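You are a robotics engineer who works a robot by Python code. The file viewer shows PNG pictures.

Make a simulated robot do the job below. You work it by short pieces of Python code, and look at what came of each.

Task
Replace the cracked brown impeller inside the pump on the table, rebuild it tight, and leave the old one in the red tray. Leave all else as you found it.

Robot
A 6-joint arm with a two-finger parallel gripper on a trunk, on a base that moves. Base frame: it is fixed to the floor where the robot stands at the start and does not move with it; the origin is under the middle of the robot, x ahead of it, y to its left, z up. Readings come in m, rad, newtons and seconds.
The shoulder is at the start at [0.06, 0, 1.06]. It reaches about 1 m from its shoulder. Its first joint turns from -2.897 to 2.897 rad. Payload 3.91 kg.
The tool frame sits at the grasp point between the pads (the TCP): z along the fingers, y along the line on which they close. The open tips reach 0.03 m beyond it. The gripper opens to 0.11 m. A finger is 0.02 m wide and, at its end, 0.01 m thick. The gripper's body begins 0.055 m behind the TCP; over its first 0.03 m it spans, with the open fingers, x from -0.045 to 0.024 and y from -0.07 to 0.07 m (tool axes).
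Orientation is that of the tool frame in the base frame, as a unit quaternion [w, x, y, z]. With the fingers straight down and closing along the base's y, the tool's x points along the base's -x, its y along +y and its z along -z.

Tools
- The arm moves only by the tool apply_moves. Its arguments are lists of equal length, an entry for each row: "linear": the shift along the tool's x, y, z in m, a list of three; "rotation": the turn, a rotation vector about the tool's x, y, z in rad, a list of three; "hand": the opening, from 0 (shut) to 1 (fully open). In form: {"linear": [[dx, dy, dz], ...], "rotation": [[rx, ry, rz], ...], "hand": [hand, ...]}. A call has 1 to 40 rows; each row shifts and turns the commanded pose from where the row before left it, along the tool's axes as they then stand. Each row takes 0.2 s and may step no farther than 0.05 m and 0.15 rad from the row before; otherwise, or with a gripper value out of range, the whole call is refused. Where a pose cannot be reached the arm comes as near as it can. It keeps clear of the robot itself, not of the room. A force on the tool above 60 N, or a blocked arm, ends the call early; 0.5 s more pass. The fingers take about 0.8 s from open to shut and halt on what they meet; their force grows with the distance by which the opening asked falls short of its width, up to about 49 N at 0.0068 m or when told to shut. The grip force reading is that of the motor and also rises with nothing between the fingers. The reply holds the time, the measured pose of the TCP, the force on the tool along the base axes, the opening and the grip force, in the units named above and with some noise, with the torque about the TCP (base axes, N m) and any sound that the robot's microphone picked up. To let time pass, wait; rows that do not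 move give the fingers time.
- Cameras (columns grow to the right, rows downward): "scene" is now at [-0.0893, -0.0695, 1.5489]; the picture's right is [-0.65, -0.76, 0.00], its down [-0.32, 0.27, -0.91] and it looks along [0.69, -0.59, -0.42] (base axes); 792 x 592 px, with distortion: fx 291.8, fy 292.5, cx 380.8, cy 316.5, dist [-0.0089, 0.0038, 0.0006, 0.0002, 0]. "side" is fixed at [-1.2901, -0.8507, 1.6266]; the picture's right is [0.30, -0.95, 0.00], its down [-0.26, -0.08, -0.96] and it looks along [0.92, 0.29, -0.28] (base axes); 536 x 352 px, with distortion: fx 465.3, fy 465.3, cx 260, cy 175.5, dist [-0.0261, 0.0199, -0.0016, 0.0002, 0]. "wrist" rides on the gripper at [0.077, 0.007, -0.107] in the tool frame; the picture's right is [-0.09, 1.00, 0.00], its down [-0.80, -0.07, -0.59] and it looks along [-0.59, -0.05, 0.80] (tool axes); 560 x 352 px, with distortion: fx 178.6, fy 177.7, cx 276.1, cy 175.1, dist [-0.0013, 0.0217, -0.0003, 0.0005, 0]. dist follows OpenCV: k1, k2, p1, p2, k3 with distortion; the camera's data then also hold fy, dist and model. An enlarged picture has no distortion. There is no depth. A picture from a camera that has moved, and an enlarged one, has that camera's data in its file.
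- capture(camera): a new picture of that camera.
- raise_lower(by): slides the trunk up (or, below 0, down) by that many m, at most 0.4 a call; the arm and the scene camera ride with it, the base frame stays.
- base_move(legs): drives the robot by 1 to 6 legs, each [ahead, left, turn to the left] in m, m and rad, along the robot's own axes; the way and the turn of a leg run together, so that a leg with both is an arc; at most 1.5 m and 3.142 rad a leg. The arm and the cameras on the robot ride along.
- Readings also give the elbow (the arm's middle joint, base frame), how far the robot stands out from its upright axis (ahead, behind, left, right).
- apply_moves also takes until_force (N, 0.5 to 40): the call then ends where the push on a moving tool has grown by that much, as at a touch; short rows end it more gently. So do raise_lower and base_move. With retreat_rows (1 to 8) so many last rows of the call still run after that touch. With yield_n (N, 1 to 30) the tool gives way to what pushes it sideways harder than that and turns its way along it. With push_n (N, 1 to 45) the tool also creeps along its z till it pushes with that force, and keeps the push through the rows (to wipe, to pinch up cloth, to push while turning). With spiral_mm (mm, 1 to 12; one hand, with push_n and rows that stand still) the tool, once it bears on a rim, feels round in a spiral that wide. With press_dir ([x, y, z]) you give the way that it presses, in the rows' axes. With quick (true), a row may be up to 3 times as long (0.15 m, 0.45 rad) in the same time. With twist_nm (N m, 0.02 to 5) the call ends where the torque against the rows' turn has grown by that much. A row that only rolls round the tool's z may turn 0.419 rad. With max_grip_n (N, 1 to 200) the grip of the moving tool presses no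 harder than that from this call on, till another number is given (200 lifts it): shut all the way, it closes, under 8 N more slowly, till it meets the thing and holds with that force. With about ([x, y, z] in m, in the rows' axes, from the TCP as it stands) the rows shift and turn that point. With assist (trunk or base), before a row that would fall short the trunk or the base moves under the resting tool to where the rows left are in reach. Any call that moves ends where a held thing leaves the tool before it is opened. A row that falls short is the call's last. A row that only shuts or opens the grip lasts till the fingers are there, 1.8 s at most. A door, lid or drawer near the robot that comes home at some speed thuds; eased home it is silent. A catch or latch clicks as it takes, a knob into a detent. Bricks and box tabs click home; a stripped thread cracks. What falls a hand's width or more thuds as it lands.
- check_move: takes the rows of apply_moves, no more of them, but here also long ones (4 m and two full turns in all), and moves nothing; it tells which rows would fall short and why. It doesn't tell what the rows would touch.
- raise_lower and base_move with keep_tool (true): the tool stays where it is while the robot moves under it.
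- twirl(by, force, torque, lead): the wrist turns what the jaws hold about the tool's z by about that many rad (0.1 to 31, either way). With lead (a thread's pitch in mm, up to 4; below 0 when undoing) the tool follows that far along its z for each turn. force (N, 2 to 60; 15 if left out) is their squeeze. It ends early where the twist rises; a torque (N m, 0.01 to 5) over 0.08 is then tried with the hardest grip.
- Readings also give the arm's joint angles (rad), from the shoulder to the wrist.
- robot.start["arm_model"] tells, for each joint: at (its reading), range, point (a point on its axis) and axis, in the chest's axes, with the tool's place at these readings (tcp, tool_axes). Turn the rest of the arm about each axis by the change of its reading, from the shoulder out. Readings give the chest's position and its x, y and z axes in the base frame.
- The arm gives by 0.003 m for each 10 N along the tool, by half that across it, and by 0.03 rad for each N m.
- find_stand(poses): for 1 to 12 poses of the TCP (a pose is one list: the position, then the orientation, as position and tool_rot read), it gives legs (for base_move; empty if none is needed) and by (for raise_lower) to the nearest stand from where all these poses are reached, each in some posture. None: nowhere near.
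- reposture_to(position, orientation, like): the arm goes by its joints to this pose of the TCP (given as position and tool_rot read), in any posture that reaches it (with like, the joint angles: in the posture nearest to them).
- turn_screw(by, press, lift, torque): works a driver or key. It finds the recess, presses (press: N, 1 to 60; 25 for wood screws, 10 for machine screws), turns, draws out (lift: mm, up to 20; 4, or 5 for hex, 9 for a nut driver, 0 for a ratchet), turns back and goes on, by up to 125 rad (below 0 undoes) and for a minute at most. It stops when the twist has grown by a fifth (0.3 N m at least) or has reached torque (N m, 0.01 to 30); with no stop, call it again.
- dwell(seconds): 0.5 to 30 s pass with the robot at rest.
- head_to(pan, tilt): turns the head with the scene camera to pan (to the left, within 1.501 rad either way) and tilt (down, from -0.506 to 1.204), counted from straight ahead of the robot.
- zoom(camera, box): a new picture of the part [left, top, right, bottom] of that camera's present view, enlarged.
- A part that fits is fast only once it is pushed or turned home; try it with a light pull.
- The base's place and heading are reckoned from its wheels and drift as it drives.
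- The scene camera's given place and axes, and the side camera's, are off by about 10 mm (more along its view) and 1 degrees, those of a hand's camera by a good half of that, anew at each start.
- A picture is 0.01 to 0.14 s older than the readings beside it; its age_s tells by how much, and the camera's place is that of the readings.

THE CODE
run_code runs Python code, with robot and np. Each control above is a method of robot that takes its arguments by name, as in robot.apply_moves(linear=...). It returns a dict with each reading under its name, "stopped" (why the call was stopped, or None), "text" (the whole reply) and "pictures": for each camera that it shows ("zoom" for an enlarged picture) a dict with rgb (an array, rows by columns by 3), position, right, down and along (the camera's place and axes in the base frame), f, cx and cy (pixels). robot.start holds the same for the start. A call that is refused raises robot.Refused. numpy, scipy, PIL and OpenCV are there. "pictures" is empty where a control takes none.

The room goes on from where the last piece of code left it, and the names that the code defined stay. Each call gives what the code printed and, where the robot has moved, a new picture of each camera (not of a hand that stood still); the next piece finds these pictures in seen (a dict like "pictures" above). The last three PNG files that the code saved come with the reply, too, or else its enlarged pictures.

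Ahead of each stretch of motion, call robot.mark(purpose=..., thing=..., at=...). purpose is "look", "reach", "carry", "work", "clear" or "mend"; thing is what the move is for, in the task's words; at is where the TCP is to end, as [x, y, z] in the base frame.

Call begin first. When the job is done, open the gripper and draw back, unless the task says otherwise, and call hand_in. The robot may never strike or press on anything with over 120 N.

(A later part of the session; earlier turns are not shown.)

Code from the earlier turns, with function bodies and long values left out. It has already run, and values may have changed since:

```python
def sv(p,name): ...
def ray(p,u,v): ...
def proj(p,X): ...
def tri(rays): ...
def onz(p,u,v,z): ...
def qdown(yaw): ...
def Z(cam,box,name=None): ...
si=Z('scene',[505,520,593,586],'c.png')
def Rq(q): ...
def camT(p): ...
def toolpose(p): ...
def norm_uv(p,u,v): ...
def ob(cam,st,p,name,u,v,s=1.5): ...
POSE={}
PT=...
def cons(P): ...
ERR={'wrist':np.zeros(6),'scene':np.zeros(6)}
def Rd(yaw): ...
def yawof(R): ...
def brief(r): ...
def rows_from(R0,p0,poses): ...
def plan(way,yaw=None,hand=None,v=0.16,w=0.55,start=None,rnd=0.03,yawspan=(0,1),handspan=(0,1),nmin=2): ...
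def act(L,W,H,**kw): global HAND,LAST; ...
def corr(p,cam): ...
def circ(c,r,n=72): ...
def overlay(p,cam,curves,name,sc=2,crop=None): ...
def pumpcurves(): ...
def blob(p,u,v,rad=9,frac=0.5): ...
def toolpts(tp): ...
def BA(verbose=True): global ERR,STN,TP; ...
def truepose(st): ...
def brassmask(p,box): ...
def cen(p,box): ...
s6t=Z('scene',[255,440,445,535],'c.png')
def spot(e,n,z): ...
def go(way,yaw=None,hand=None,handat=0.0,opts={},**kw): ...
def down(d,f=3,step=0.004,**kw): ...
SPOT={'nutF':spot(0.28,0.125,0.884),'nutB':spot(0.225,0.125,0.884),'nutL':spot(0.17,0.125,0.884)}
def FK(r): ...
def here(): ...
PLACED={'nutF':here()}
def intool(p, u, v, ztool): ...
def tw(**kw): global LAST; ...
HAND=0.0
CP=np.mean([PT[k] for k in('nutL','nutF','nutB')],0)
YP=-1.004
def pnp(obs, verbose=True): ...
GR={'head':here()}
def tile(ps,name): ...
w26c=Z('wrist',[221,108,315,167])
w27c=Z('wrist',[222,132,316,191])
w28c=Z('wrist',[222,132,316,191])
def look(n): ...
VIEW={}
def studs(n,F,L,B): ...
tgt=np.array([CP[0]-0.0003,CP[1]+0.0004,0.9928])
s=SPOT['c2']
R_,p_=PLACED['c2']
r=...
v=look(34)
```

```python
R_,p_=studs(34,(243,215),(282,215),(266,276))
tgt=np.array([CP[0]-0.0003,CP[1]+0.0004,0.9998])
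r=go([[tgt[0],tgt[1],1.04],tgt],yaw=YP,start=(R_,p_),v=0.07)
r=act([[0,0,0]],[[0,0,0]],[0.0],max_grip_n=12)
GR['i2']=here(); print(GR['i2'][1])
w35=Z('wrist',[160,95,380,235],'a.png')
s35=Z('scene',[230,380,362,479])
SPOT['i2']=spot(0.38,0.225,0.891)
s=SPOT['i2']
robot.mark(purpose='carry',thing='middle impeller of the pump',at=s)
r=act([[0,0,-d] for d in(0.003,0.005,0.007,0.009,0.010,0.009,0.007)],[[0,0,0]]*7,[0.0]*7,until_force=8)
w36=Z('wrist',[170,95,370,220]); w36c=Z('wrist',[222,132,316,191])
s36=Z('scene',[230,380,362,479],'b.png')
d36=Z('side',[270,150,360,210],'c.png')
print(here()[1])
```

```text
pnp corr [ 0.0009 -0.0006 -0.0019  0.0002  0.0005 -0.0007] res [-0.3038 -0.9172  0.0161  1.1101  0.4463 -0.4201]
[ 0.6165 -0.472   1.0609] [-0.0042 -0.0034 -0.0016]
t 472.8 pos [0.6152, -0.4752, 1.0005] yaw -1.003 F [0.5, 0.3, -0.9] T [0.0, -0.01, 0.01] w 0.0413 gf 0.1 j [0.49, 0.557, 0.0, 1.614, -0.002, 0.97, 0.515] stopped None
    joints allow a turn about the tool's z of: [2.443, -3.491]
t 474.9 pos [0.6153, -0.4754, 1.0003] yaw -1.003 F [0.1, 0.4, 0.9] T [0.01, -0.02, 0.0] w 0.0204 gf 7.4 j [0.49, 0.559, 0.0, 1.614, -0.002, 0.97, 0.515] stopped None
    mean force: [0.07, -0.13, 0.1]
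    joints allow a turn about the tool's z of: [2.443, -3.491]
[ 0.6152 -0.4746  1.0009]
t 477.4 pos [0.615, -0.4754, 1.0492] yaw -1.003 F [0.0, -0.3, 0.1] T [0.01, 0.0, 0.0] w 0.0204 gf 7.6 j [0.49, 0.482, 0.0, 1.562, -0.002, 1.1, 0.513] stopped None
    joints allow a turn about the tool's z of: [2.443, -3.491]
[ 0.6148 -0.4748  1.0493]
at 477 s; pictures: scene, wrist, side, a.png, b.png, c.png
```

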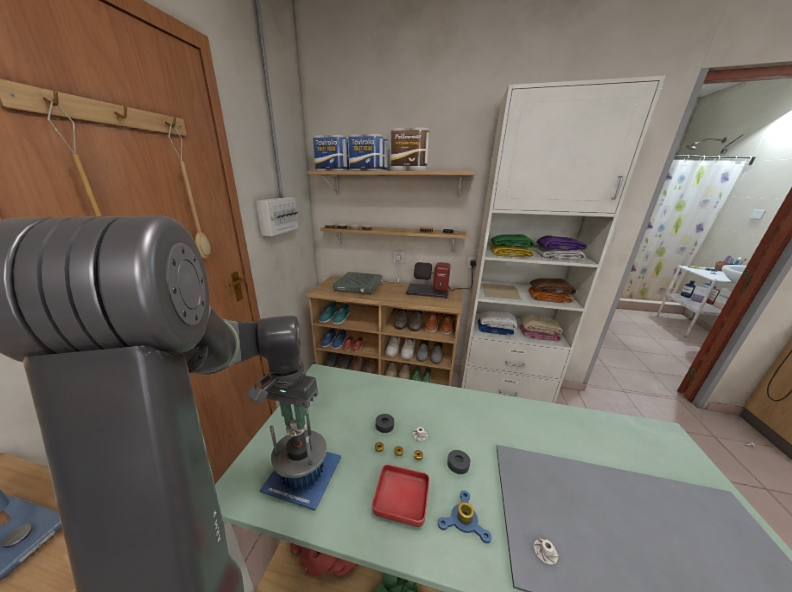

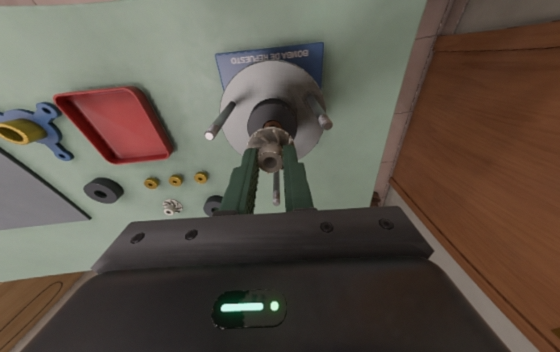

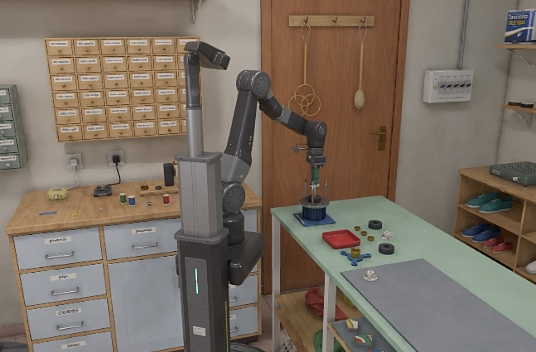

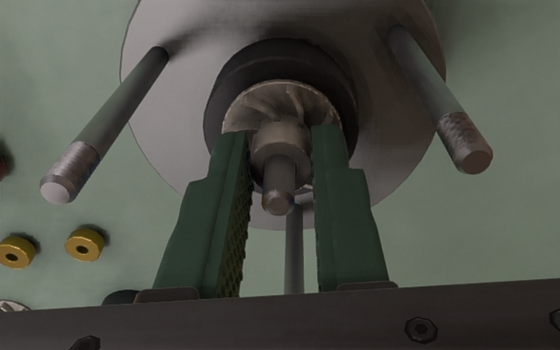

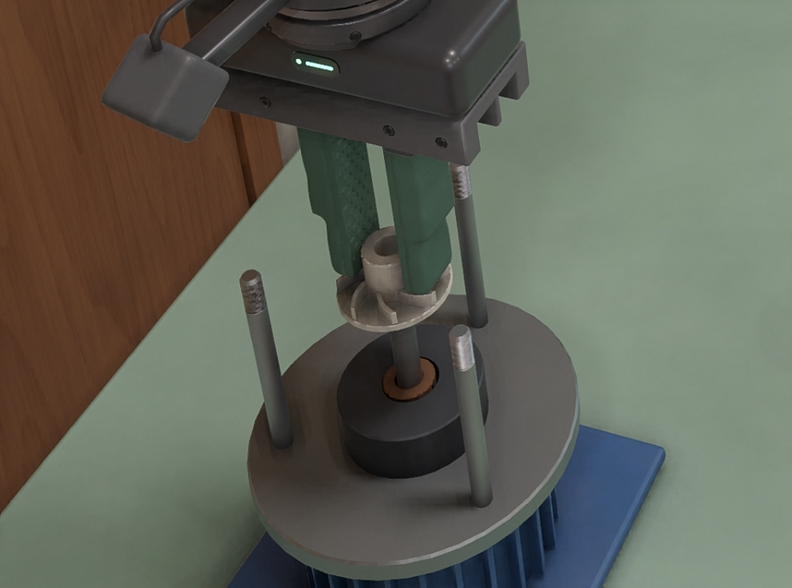

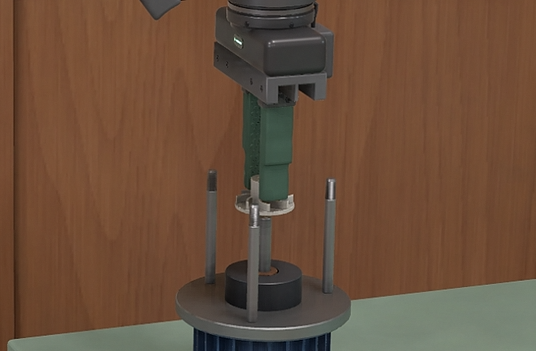

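```python
R_,p_=here()
r=go([[p_[0],p_[1],1.115],[s[0]+0.04,s[1]+0.08,1.05],[s[0],s[1],0.97],[s[0],s[1],0.901]],yaw=YP,v=0.16,rnd=0.03)
r=down(0.018,f=2.5,step=0.003)
assert r['stopped'] and 'force' in r['stopped']
PLACED['i2']=here(); print(PLACED['i2'][1])
w37=Z('wrist',[222,132,316,191])
robot.mark(purpose='clear',thing='middle impeller of the pump',at=[*s[:2],0.96])
r=act([[0,0,0]],[[0,0,0]],[0.04/0.11])
R_,p_=PLACED['i2']
robot.mark(purpose='reach',thing='bottom stage casing of the pump',at=[CP[0],CP[1],0.9745])
r=go([[p_[0],p_[1],0.97],[CP[0]-0.06,CP[1]-0.14,1.10],[CP[0],CP[1],1.10],[CP[0],CP[1],1.062]],yaw=YP,hand=0.076/0.11,handat=0.25,v=0.17,rnd=0.03)
print(here()[1])
v=look(38)
```

```text
t 482.7 pos [0.4314, -0.8752, 0.8992] yaw -1.003 F [-1.8, 0.0, -0.6] T [0.01, 0.01, 0.0] w 0.0204 gf 7.7 j [1.208, 1.15, 0.0, 0.782, 0.0, 1.211, -0.204] stopped None
    joints allow a turn about the tool's z of: [3.142, -2.793]
t 484.2 pos [0.4315, -0.875, 0.8895] yaw -1.003 F [0.6, -1.2, 0.2] T [0.01, 0.03, -0.01] w 0.0204 gf 7.8 j [1.208, 1.164, 0.0, 0.784, 0.0, 1.196, -0.204] stopped stopped in row 5: the force on the tool changed by as much as was asked; the commanded pose now lies on the row's line, as far along as the tool got
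    joints allow a turn about the tool's z of: [3.142, -2.793]
    stopped in row 5: the force on the tool changed by as much as was asked; the commanded pose now lies on the row's line, as far along as the tool got
[ 0.4314 -0.8746  0.8904]
t 484.9 pos [0.431, -0.8754, 0.8896] yaw -1.003 F [0.2, 0.2, -0.4] T [0.01, 0.01, 0.01] w 0.0407 gf 0.0 j [1.21, 1.164, 0.0, 0.782, 0.0, 1.199, -0.204] stopped None
    mean force: [0.05, -0.35, -0.14]
    joints allow a turn about the tool's z of: [3.142, -2.793]
t 489.5 pos [0.6169, -0.4742, 1.0636] yaw -1.006 F [0.3, -0.3, 0.5] T [0.03, 0.0, -0.01] w 0.0762 gf 0.0 j [0.489, 0.464, 0.0, 1.545, 0.002, 1.136, 0.515] stopped None
    joints allow a turn about the tool's z of: [2.443, -3.491]
[ 0.6161 -0.4735  1.0637]
at 490 s; pictures: scene, wrist, side, b.png, c.png
```

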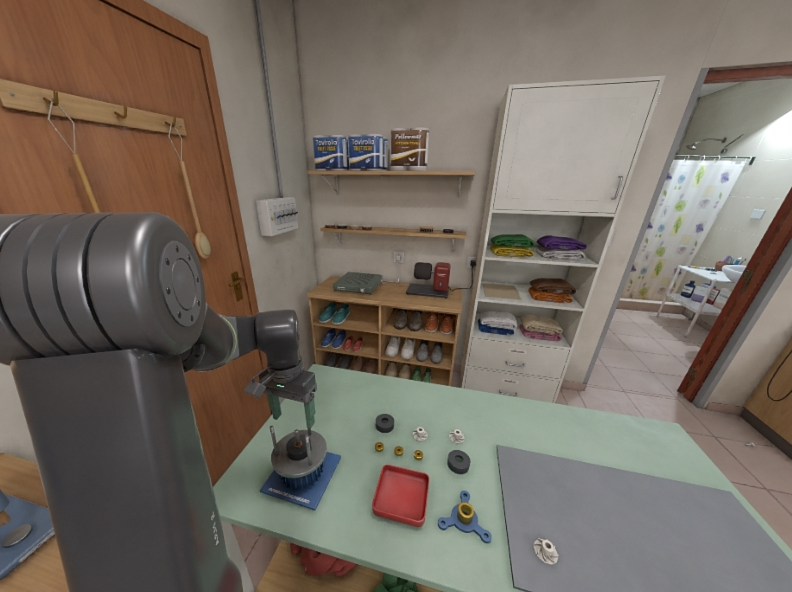

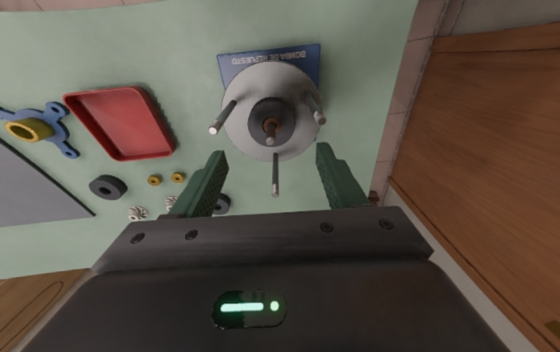

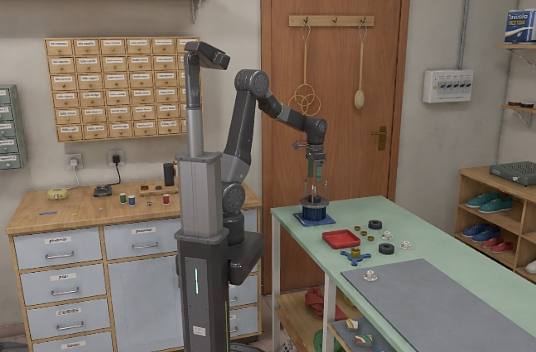

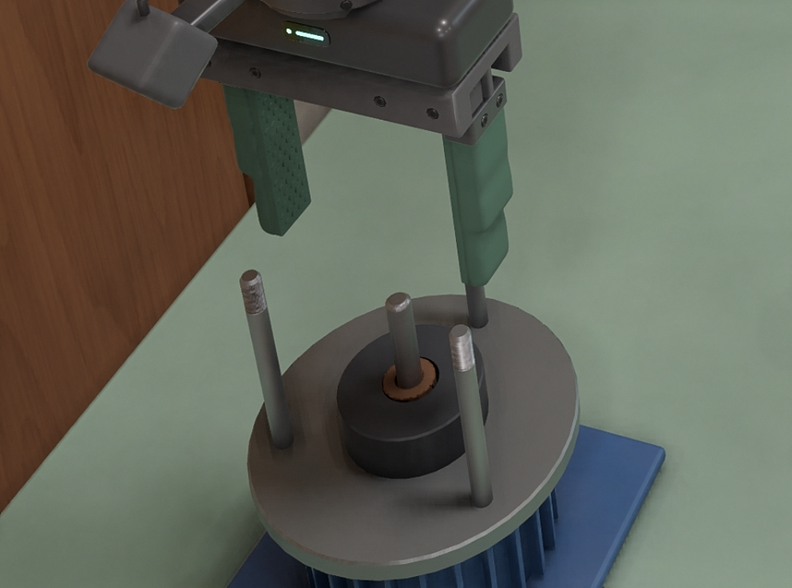

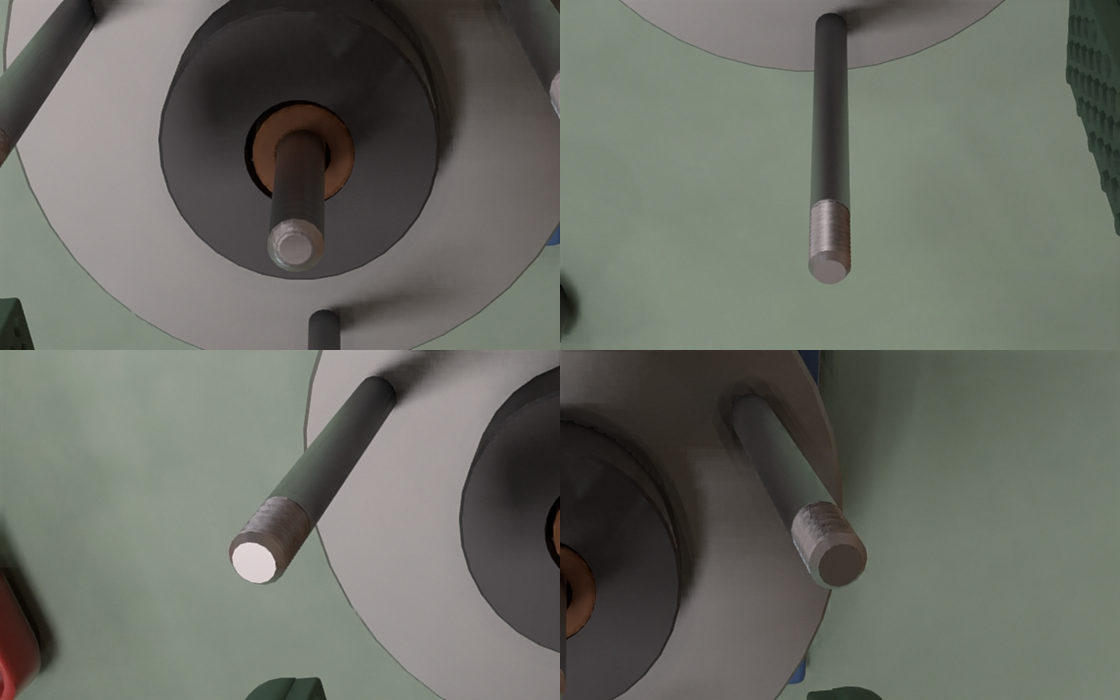

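```python
R_,p_=studs(38,(254,212),(282,213),(269,270))
tgt=np.array([CP[0]-0.0003,CP[1]+0.0004,0.9755])
r=go([[tgt[0],tgt[1],1.04],tgt],yaw=YP,start=(R_,p_),v=0.07)
assert not r['stopped'] and abs(r['ft_force'][2])<3
r=act([[0,0,0]],[[0,0,0]],[0.0],max_grip_n=15)
GR['c3']=here(); print(GR['c3'][1])
w39=Z('wrist',[160,95,380,235],'a.png')
s39=Z('scene',[230,380,362,479]); d39=Z('side',[270,150,360,210],'c.png')
SPOT['c3']=spot(0.55,0.085,0.894)
s=SPOT['c3']
robot.mark(purpose='carry',thing='bottom stage casing of the pump',at=s)
r=act([[0,0,-d] for d in(0.003,0.005,0.007,0.009,0.010,0.010,0.010,0.010,0.008)],[[0,0,0]]*9,[0.0]*9,until_force=10)
w40=Z('wrist',[170,95,370,220])
s40=Z('scene',[230,380,362,479],'b.png')
print(here()[1])
```

```text
pnp corr [ 0.0002 -0.0007 -0.0005 -0.0004  0.0015 -0.0002] res [-0.3089 -1.0735 -0.4425  0.5971  1.0639  0.3413]
[ 0.6158 -0.4719  1.0634] [ 0.003   0.001  -0.0021]
t 491.5 pos [0.6166, -0.4748, 0.9745] yaw -1.003 F [-0.4, 0.2, 0.0] T [-0.02, -0.03, -0.02] w 0.0762 gf 0.0 j [0.492, 0.597, 0.0, 1.642, 0.0, 0.895, 0.513] stopped None
    joints allow a turn about the tool's z of: [2.443, -3.491]
t 493.4 pos [0.617, -0.4748, 0.9746] yaw -1.003 F [-0.5, -0.5, -0.4] T [0.0, -0.01, 0.01] w 0.0575 gf 15.1 j [0.492, 0.599, 0.0, 1.641, 0.002, 0.899, 0.513] stopped None
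    mean force: [-0.05, 0.11, 0.09]
    joints allow a turn about the tool's z of: [2.443, -3.491]
[ 0.6165 -0.4748  0.9751]
t 496.7 pos [0.6157, -0.4742, 1.0483] yaw -1.003 F [-0.6, -0.6, -0.8] T [0.01, 0.03, -0.01] w 0.0575 gf 14.1 j [0.492, 0.483, 0.0, 1.567, 0.002, 1.086, 0.513] stopped None
    joints allow a turn about the tool's z of: [2.443, -3.491]
[ 0.6149 -0.4744  1.048 ]
at 497 s; pictures: scene, wrist, side, a.png, c.png, b.png
```

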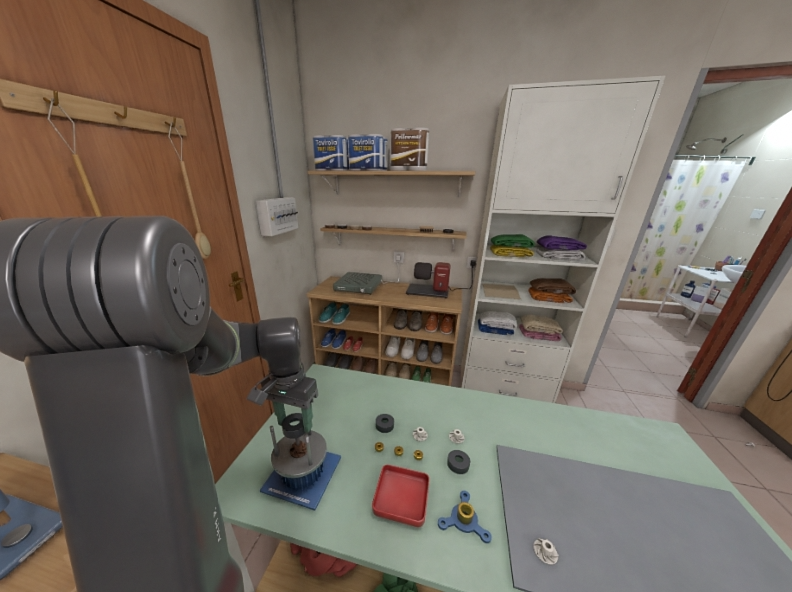

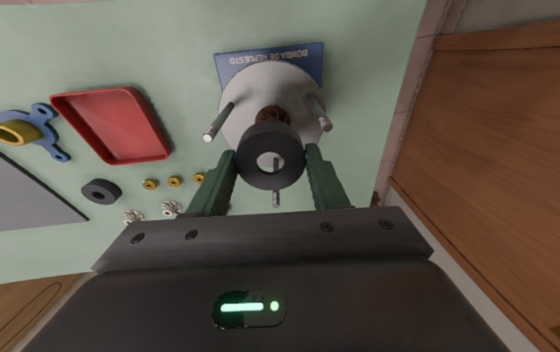

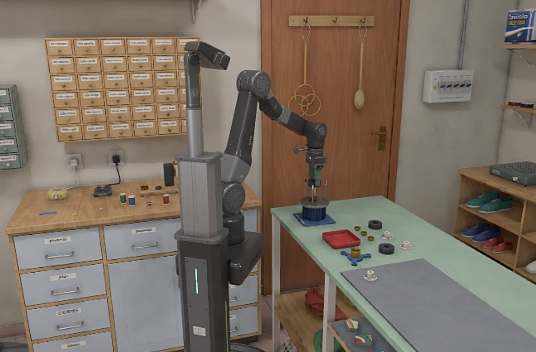

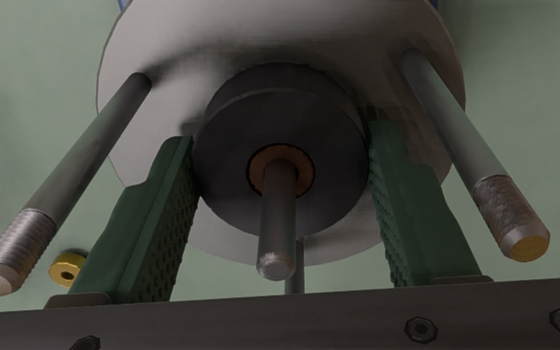

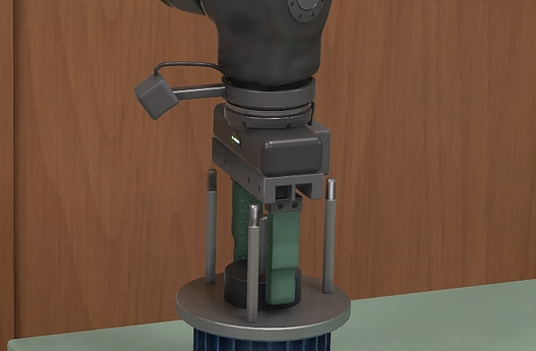

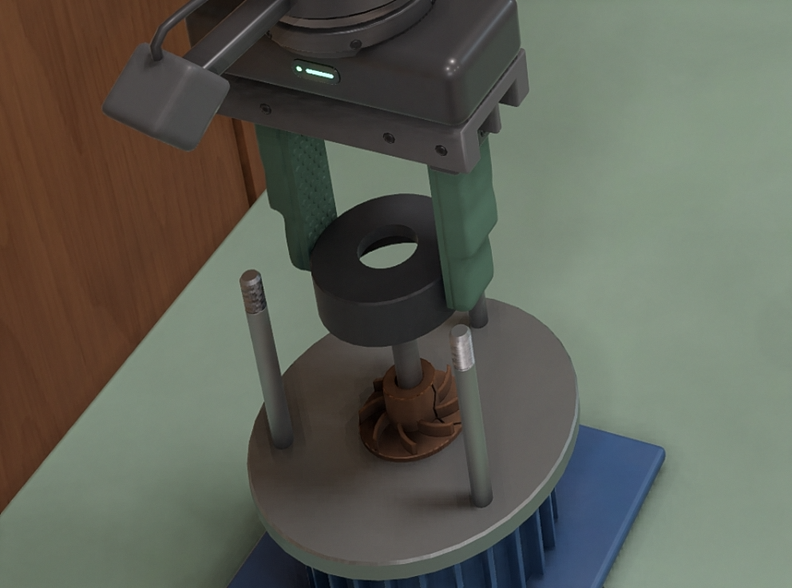

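```python
R_,p_=here()
r=go([[p_[0],p_[1],1.115],[s[0]+0.06,s[1]+0.05,1.04],[s[0],s[1],0.97],[s[0],s[1],0.906]],yaw=YP,v=0.17,rnd=0.03)
r=down(0.021,f=3,step=0.003)
assert r['stopped'] and 'force' in r['stopped']
PLACED['c3']=here(); print(PLACED['c3'][1])
w41=Z('wrist',[170,95,370,220]); w41n=Z('wrist',[190,0,340,94],'a.png'); s41=Z('scene',[480,440,612,539])
robot.mark(purpose='clear',thing='bottom stage casing of the pump',at=[*s[:2],0.96])
r=act([[0,0,0]],[[0,0,0]],[0.074/0.11])
R_,p_=PLACED['c3']
robot.mark(purpose='reach',thing='cracked brown impeller',at=[CP[0],CP[1],0.977])
r=go([[p_[0],p_[1],0.98],[CP[0]-0.11,CP[1]-0.10,1.10],[CP[0],CP[1],1.10],[CP[0],CP[1],1.062]],yaw=YP,hand=0.04/0.11,handat=0.25,v=0.18,rnd=0.03)
print(here()[1])
v=look(42)
```

```text
t 502.9 pos [0.2139, -0.857, 0.9054] yaw -1.003 F [0.1, 0.5, -1.2] T [0.0, 0.0, -0.01] w 0.0575 gf 14.9 j [1.524, 1.052, 0.0, 0.979, 0.003, 1.108, -0.52] stopped None
    joints allow a turn about the tool's z of: [3.491, -2.443]
t 504.3 pos [0.2118, -0.8576, 0.8956] yaw -1.003 F [-0.1, -0.8, -0.4] T [0.01, -0.03, -0.02] w 0.0575 gf 15.0 j [1.524, 1.065, 0.0, 0.981, 0.003, 1.093, -0.52] stopped stopped in row 5: the force on the tool changed by as much as was asked; the commanded pose now lies on the row's line, as far along as the tool got
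    joints allow a turn about the tool's z of: [3.491, -2.443]
    stopped in row 5: the force on the tool changed by as much as was asked; the commanded pose now lies on the row's line, as far along as the tool got
[ 0.2126 -0.8571  0.8956]
t 505.1 pos [0.2119, -0.8575, 0.8959] yaw -1.003 F [0.9, -0.4, -0.3] T [-0.02, 0.02, 0.01] w 0.0745 gf 0.0 j [1.524, 1.065, 0.0, 0.981, 0.005, 1.094, -0.52] stopped None
    mean force: [0.33, -0.3, -0.46]
    joints allow a turn about the tool's z of: [3.491, -2.443]
t 511.0 pos [0.6141, -0.4747, 1.0626] yaw -1.002 F [0.4, -0.2, 0.9] T [0.01, -0.03, -0.01] w 0.04 gf 0.0 j [0.49, 0.463, 0.0, 1.552, 0.0, 1.129, 0.511] stopped None
    joints allow a turn about the tool's z of: [2.443, -3.491]
[ 0.6137 -0.4741  1.0629]
at 511 s; pictures: scene, wrist, side, a.png, b.png, c.png
```

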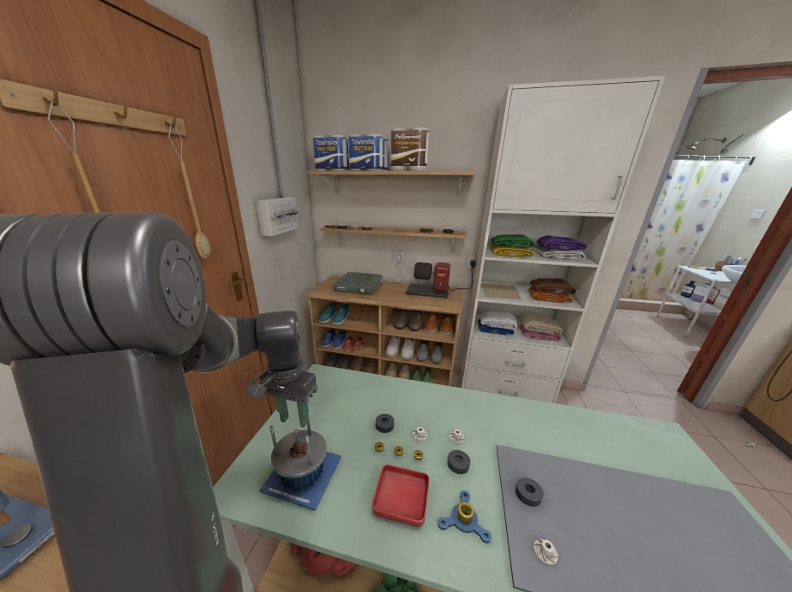

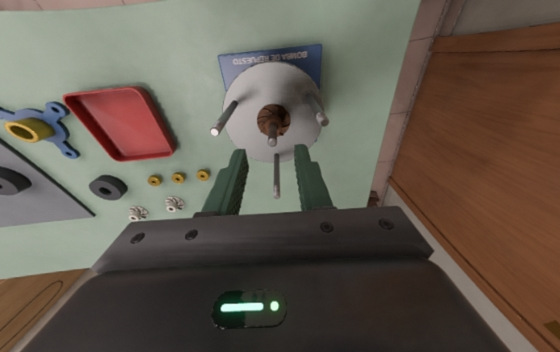

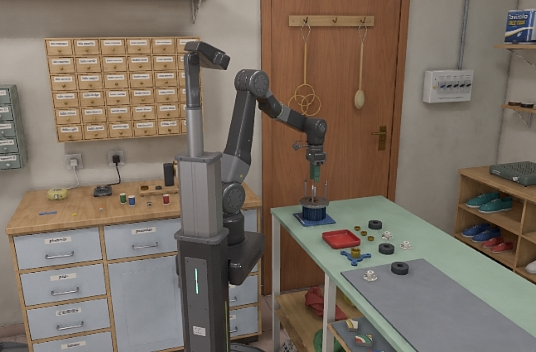

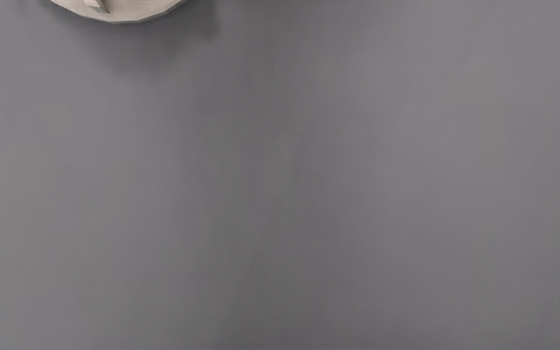

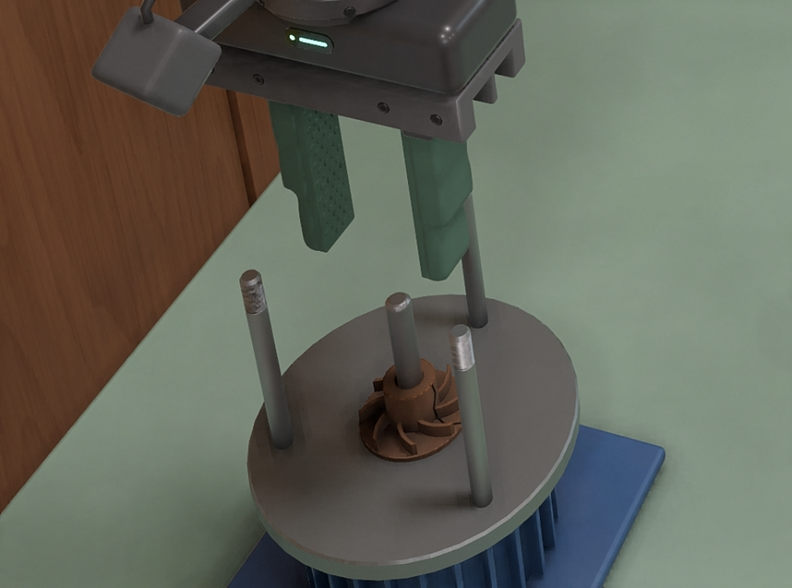

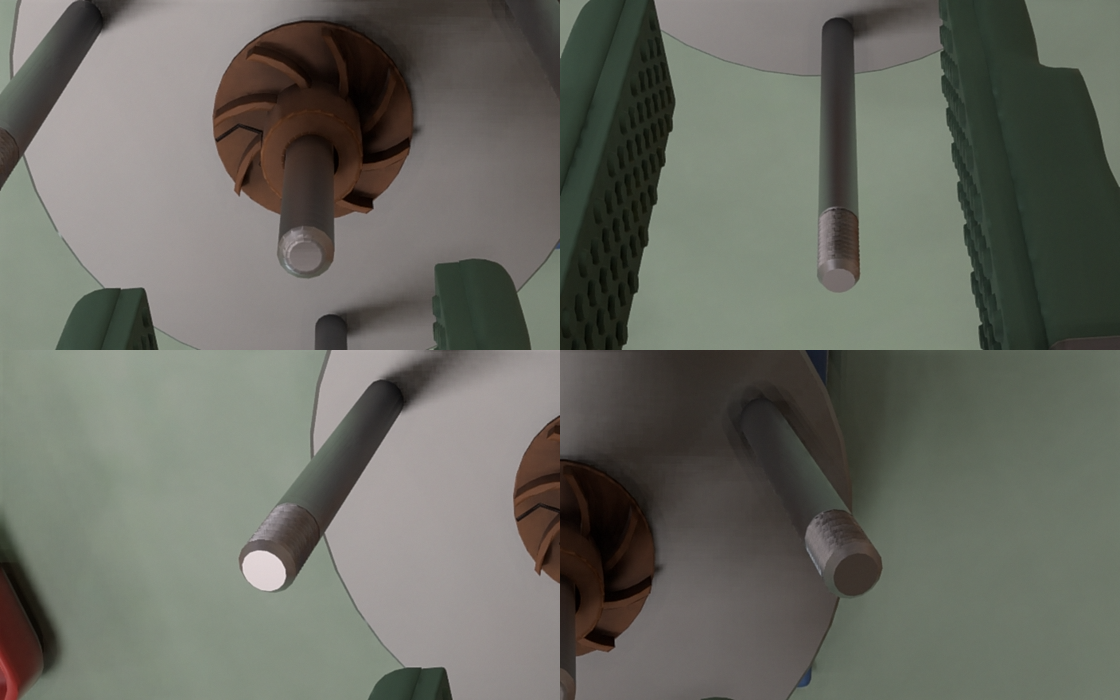

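```python
R_,p_=studs(42,(264,220),(295,224),(279,280))
tgt=np.array([CP[0]-0.0003,CP[1]+0.0004,0.9775])
r=go([[tgt[0],tgt[1],1.04],tgt],yaw=YP,start=(R_,p_),v=0.07)
assert not r['stopped'] and abs(r['ft_force'][2])<3
r=act([[0,0,0]],[[0,0,0]],[0.0],max_grip_n=12)
GR['old']=here(); print(GR['old'][1])
w43=Z('wrist',[160,95,380,235],'a.png')
s43=Z('scene',[230,380,362,479])
BA(False); print(ERR,PT)
TR=np.mean([onz(corr(s6t,'scene'),*uv,0.874) for uv in [(540,202),(722,238),(699,433),(493,378)]],0); print('tray',TR)
s=[TR[0],TR[1],0.894]
robot.mark(purpose='carry',thing='cracked brown impeller',at=s)
r=act([[0,0,-d] for d in(0.003,0.005,0.007,0.009,0.010,0.010,0.010,0.010,0.009)],[[0,0,0]]*9,[0.0]*9,until_force=8)
w44=Z('wrist',[170,95,370,220]); w44c=Z('wrist',[222,132,316,191])
s44=Z('scene',[230,380,362,479],'b.png')
print(here()[1])
```

```text
pnp corr [ 0.001   0.0001 -0.0011  0.0003  0.0021 -0.0009] res [-0.0418 -0.0024  0.544   0.2063 -0.4522 -0.6323]
[ 0.614  -0.4719  1.0619] [0.0023 0.0016 0.    ]
t 513.0 pos [0.6162, -0.4759, 0.9773] yaw -1.002 F [0.2, 0.2, 0.8] T [-0.02, -0.02, -0.01] w 0.04 gf 0.1 j [0.492, 0.597, 0.0, 1.635, 0.0, 0.911, 0.511] stopped None
    joints allow a turn about the tool's z of: [2.443, -3.491]
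t 515.0 pos [0.6161, -0.4751, 0.9782] yaw -1.002 F [0.6, -1.6, -0.3] T [0.01, -0.01, 0.0] w 0.0204 gf 7.6 j [0.49, 0.593, 0.0, 1.637, 0.0, 0.911, 0.511] stopped None
    mean force: [-0.06, -0.17, -0.14]
    joints allow a turn about the tool's z of: [2.443, -3.491]
[ 0.6157 -0.474   0.9783]
{'wrist': array([ 0.001 , -0.0028,  0.0001,  0.0048, -0.0028,  0.0023]), 'scene': array([-0.0071,  0.0033, -0.005 ,  0.0075,  0.0068,  0.0214])} {'nutL': array([ 0.6399, -0.428 ,  1.0253]), 'nutF': array([ 0.5636, -0.4762,  1.0257]), 'nutB': array([ 0.6435, -0.518 ,  1.0255]), 'outlet': array([ 0.6156, -0.4741,  1.0355]), 'rodF': array([ 0.5637, -0.4762,  0.9355]), 'rodL': array([ 0.6399, -0.4279,  0.9355]), 'shaft': array([ 0.6154, -0.4739,  1.0021])}
tray [ 0.4083 -0.6244  0.874 ]
t 518.7 pos [0.6174, -0.4746, 1.0517] yaw -1.002 F [0.6, 1.3, -0.1] T [0.02, -0.02, 0.02] w 0.0204 gf 7.9 j [0.49, 0.482, 0.0, 1.557, 0.002, 1.105, 0.513] stopped None
    joints allow a turn about the tool's z of: [2.443, -3.491]
[ 0.6169 -0.4743  1.0516]
at 519 s; pictures: scene, wrist, side, a.png, b.png
```

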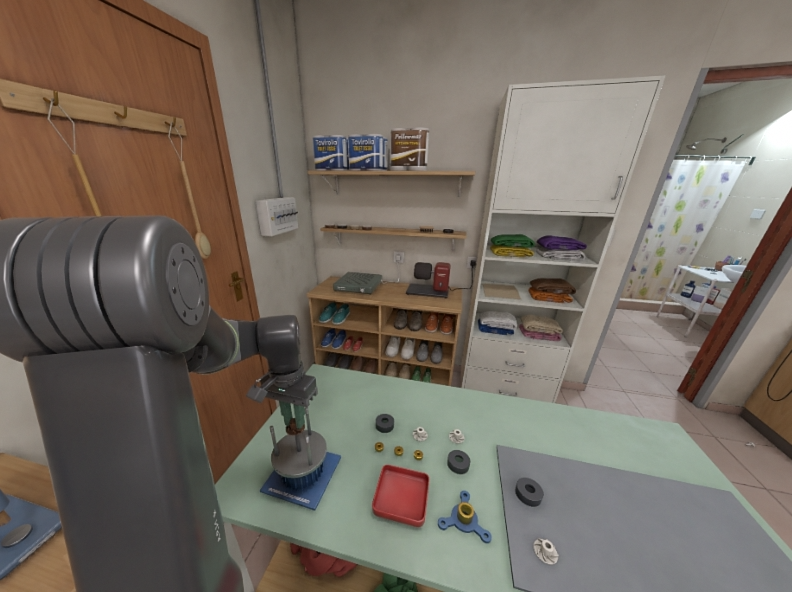

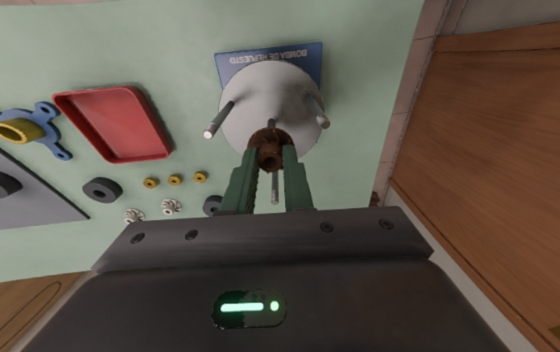

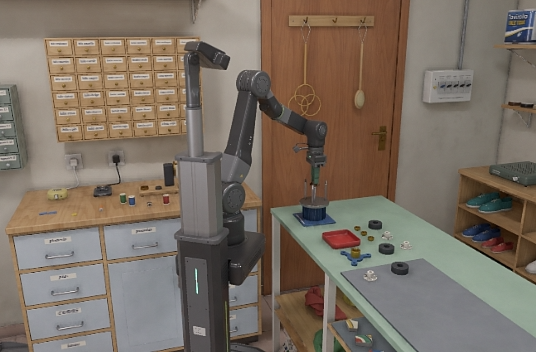

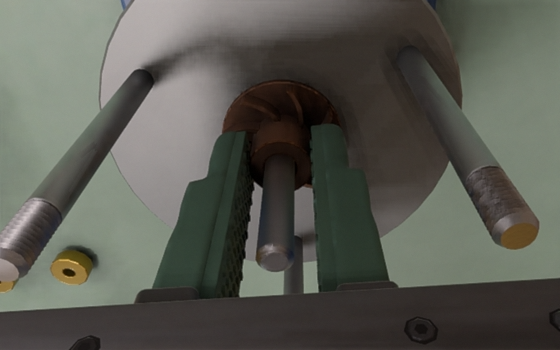

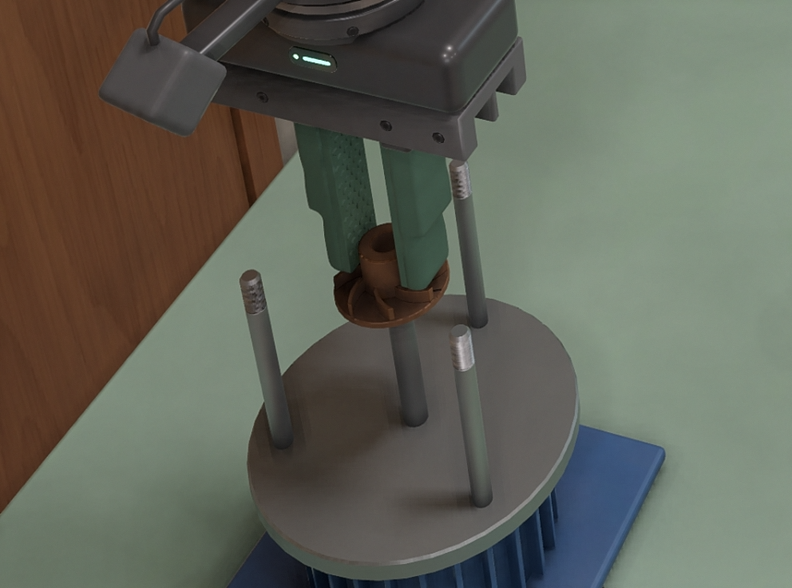

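```python
sn=Z('scene',[490,470,622,569],'a.png')
R_,p_=here()
r=go([[p_[0],p_[1],1.115],[s[0]+0.05,s[1]+0.04,1.07],[s[0],s[1],0.98],[s[0],s[1],0.906]],yaw=YP,v=0.15,rnd=0.03)
r=down(0.021,f=2.5,step=0.003)
assert r['stopped'] and 'force' in r['stopped']
PLACED['old']=here(); print(PLACED['old'][1])
robot.mark(purpose='clear',thing='cracked brown impeller',at=[*s[:2],0.96])
r=act([[0,0,0]],[[0,0,0]],[0.04/0.11])
NI=onz(corr(si,'scene'),386,224,0.878); print(NI)
R_,p_=PLACED['old']
robot.mark(purpose='reach',thing='new impeller',at=[NI[0],NI[1],0.897])
r=go([[p_[0],p_[1],0.985],[NI[0],NI[1],0.985],[NI[0],NI[1],0.935]],yaw=YP,v=0.16,rnd=0.035)
print(here()[1])
w45=Z('wrist',[222,112,316,171],'b.png')
```

```text
t 522.7 pos [0.4068, -0.6267, 0.9055] yaw -1.002 F [0.7, 0.8, -0.8] T [-0.04, 0.05, 0.02] w 0.0204 gf 8.0 j [1.061, 0.724, 0.0, 1.7, 0.0, 0.719, -0.058] stopped None
    joints allow a turn about the tool's z of: [2.967, -2.967]
t 524.2 pos [0.4068, -0.6274, 0.8944] yaw -1.002 F [-0.3, 0.1, -0.8] T [0.02, -0.01, 0.0] w 0.0204 gf 8.3 j [1.063, 0.745, 0.0, 1.703, 0.0, 0.695, -0.059] stopped stopped in row 5: the force on the tool changed by as much as was asked; the commanded pose now lies on the row's line, as far along as the tool got
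    joints allow a turn about the tool's z of: [2.967, -2.967]
    stopped in row 5: the force on the tool changed by as much as was asked; the commanded pose now lies on the row's line, as far along as the tool got
[ 0.4067 -0.6265  0.8946]
t 525.0 pos [0.4075, -0.6261, 0.8957] yaw -1.002 F [-0.3, -0.1, -0.3] T [-0.01, 0.02, 0.01] w 0.0404 gf 0.0 j [1.061, 0.745, 0.0, 1.703, 0.002, 0.693, -0.059] stopped None
    mean force: [-0.04, -0.03, 0.31]
    joints allow a turn about the tool's z of: [2.967, -2.967]
[ 0.1359 -0.7631  0.878 ]
t 529.6 pos [0.1371, -0.7638, 0.9346] yaw -1.002 F [-0.2, -0.2, -0.1] T [0.0, -0.01, 0.05] w 0.0404 gf 0.1 j [1.648, 0.85, 0.0, 1.304, -0.002, 0.984, -0.644] stopped None
    joints allow a turn about the tool's z of: [3.665, -2.269]
[ 0.1365 -0.7631  0.9349]
at 530 s; pictures: scene, wrist, side, a.png, b.png
```

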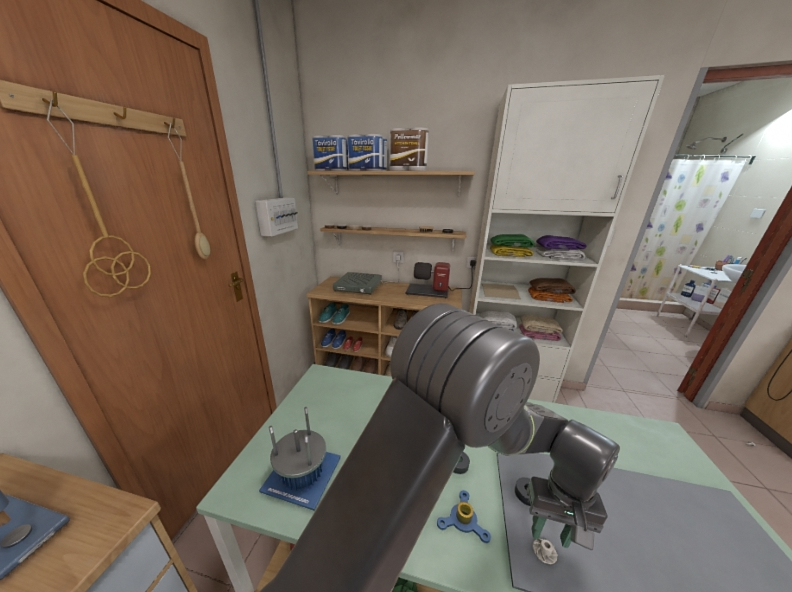

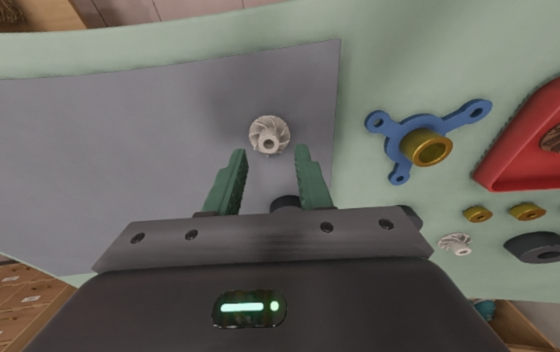

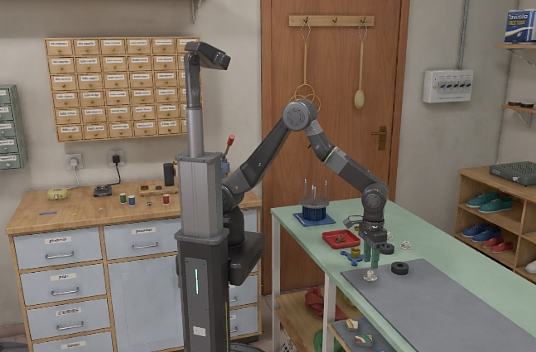

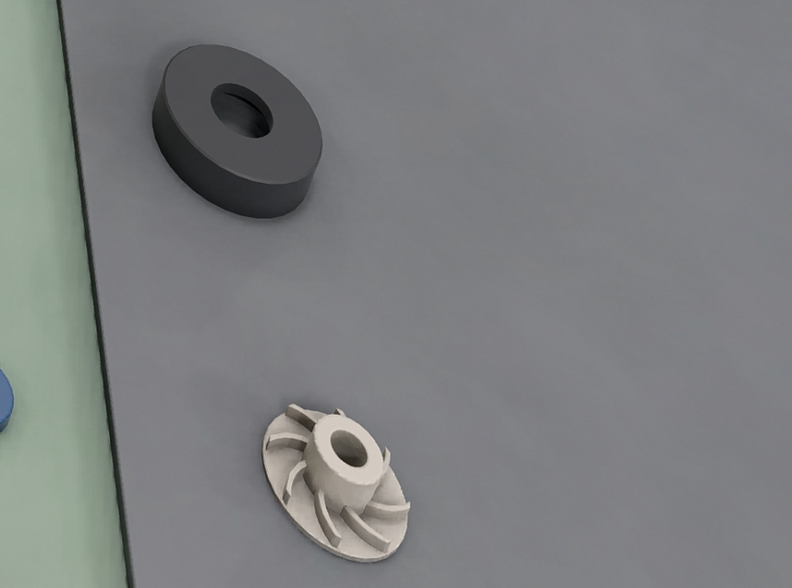

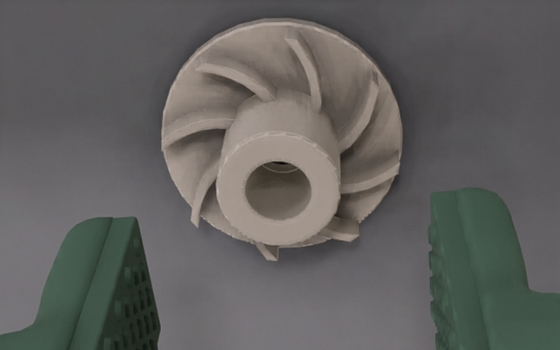

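```python
R_,p_=here()
print(intool(w45,278,191,p_[2]-0.878))
print(tri([ray(corr(w45,'wrist'),278,191),ray(corr(si,'scene'),386,224)]))
# scale check: width of the hub and disc
for zt_ in(0.055,0.057,0.059):
    print(zt_,np.linalg.norm(intool(w45,216,195,zt_)-intool(w45,340,188,zt_)),np.linalg.norm(intool(w45,161,137,zt_+0.02)-intool(w45,402,128,zt_+0.02)))
print('ref',np.linalg.norm(intool(w26c,227,196,1.0618-1.003)-intool(w26c,349,188,1.0618-1.003)),np.linalg.norm(intool(w26c,171,142,1.0618-0.983)-intool(w26c,411,133,1.0618-0.983)))
tile([w27c,w28c,w36c,w44c],'a.png')
```

```text
[-0.0014 -0.0028  0.0569]
(array([ 0.1362, -0.7701,  0.8682]), [0.000147229640796645, 0.0001472296407965241])
0.055 0.020610693718785936 0.04344486737508055
0.057 0.020870824934862073 0.04393174327202766
0.059 0.021130956150938202 0.04441861916897476
ref 0.020458796254555732 0.04364137100093896
at 530 s; pictures: a.png
```

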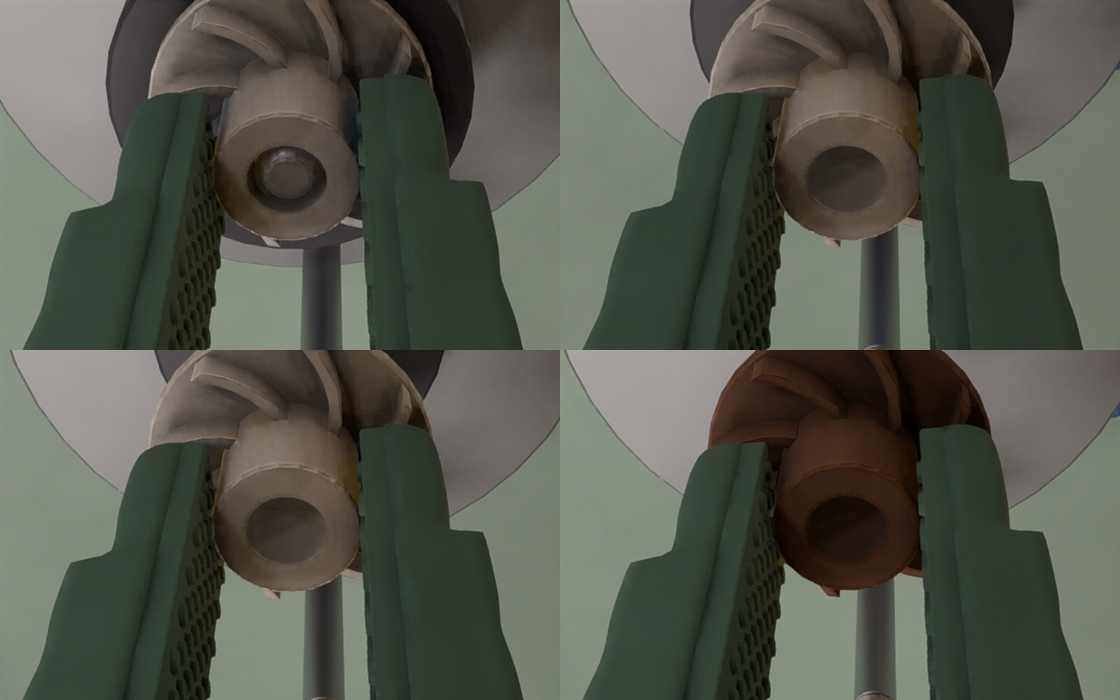

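```python
ref=intool(w28c,287,180,0.0195); print(ref)
d=intool(w45,278,191,0.0562)-ref; print(d)
def slide(d,n=5,hand=None):
    wt=np.minimum(np.arange(1,n+1),np.arange(n,0,-1)).astype(float); wt=np.minimum(wt,2); wt/=wt.sum()
    k=max(1,n//2); wxy=np.r_[np.ones(k)/k,np.zeros(n-k)]
    return act([[float(d[0]*a),float(d[1]*a),float(d[2]*b)] for a,b in zip(wxy,wt)],[[0,0,0]]*n,[HAND if hand is None else hand]*n)
r=slide(d)
r=act([[0,0,0]],[[0,0,0]],[0.0],max_grip_n=14)
R_,p_=here(); print(p_)
w46=Z('wrist',[222,132,316,191],'a.png')
robot.mark(purpose='carry',thing='new impeller',at=[CP[0],CP[1],0.977])
r=go([[p_[0],p_[1],0.98],[CP[0]-0.13,CP[1]-0.08,1.115],[CP[0],CP[1],1.115],[CP[0],CP[1],1.055]],yaw=YP,v=0.17,rnd=0.03)
print(here()[1])
def look2(n):
    d={}
    d['s']=Z('scene',[230,380,362,479],'b.png')
    d['c']=Z('wrist',[222,132,316,191]); d['F']=Z('wrist',[170,100,264,159]);d['L']=Z('wrist',[275,90,369,149]);d['B']=Z('wrist',[230,155,324,214])
    tile([d['c'],d['B'],d['F'],d['L']],'c.png'); VIEW[n]=d; return d
v=look2(47)
```

```text
[ 0.0007 -0.      0.0195]
[-0.0017 -0.0027  0.0367]
t 531.0 pos [0.1364, -0.7663, 0.8984] yaw -1.002 F [0.5, 0.7, -0.3] T [0.01, -0.01, 0.02] w 0.0404 gf 0.0 j [1.649, 0.915, 0.0, 1.306, -0.002, 0.918, -0.644] stopped None
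    joints allow a turn about the tool's z of: [3.665, -2.269]
t 533.0 pos [0.1375, -0.7669, 0.8984] yaw -1.002 F [1.4, 0.7, 1.7] T [-0.03, 0.01, 0.03] w 0.0201 gf 12.7 j [1.649, 0.915, 0.0, 1.304, 0.0, 0.922, -0.646] stopped None
    mean force: [-0.11, 0.01, -0.03]
    joints allow a turn about the tool's z of: [3.665, -2.269]
[ 0.1363 -0.7658  0.8992]
t 539.2 pos [0.6172, -0.4738, 1.0539] yaw -1.002 F [-0.4, -0.1, 0.0] T [0.03, 0.0, 0.0] w 0.0199 gf 12.5 j [0.487, 0.478, 0.0, 1.557, -0.002, 1.107, 0.517] stopped None
    joints allow a turn about the tool's z of: [2.443, -3.491]
[ 0.6162 -0.4735  1.0538]
at 539 s; pictures: scene, wrist, side, a.png, b.png, c.png
```

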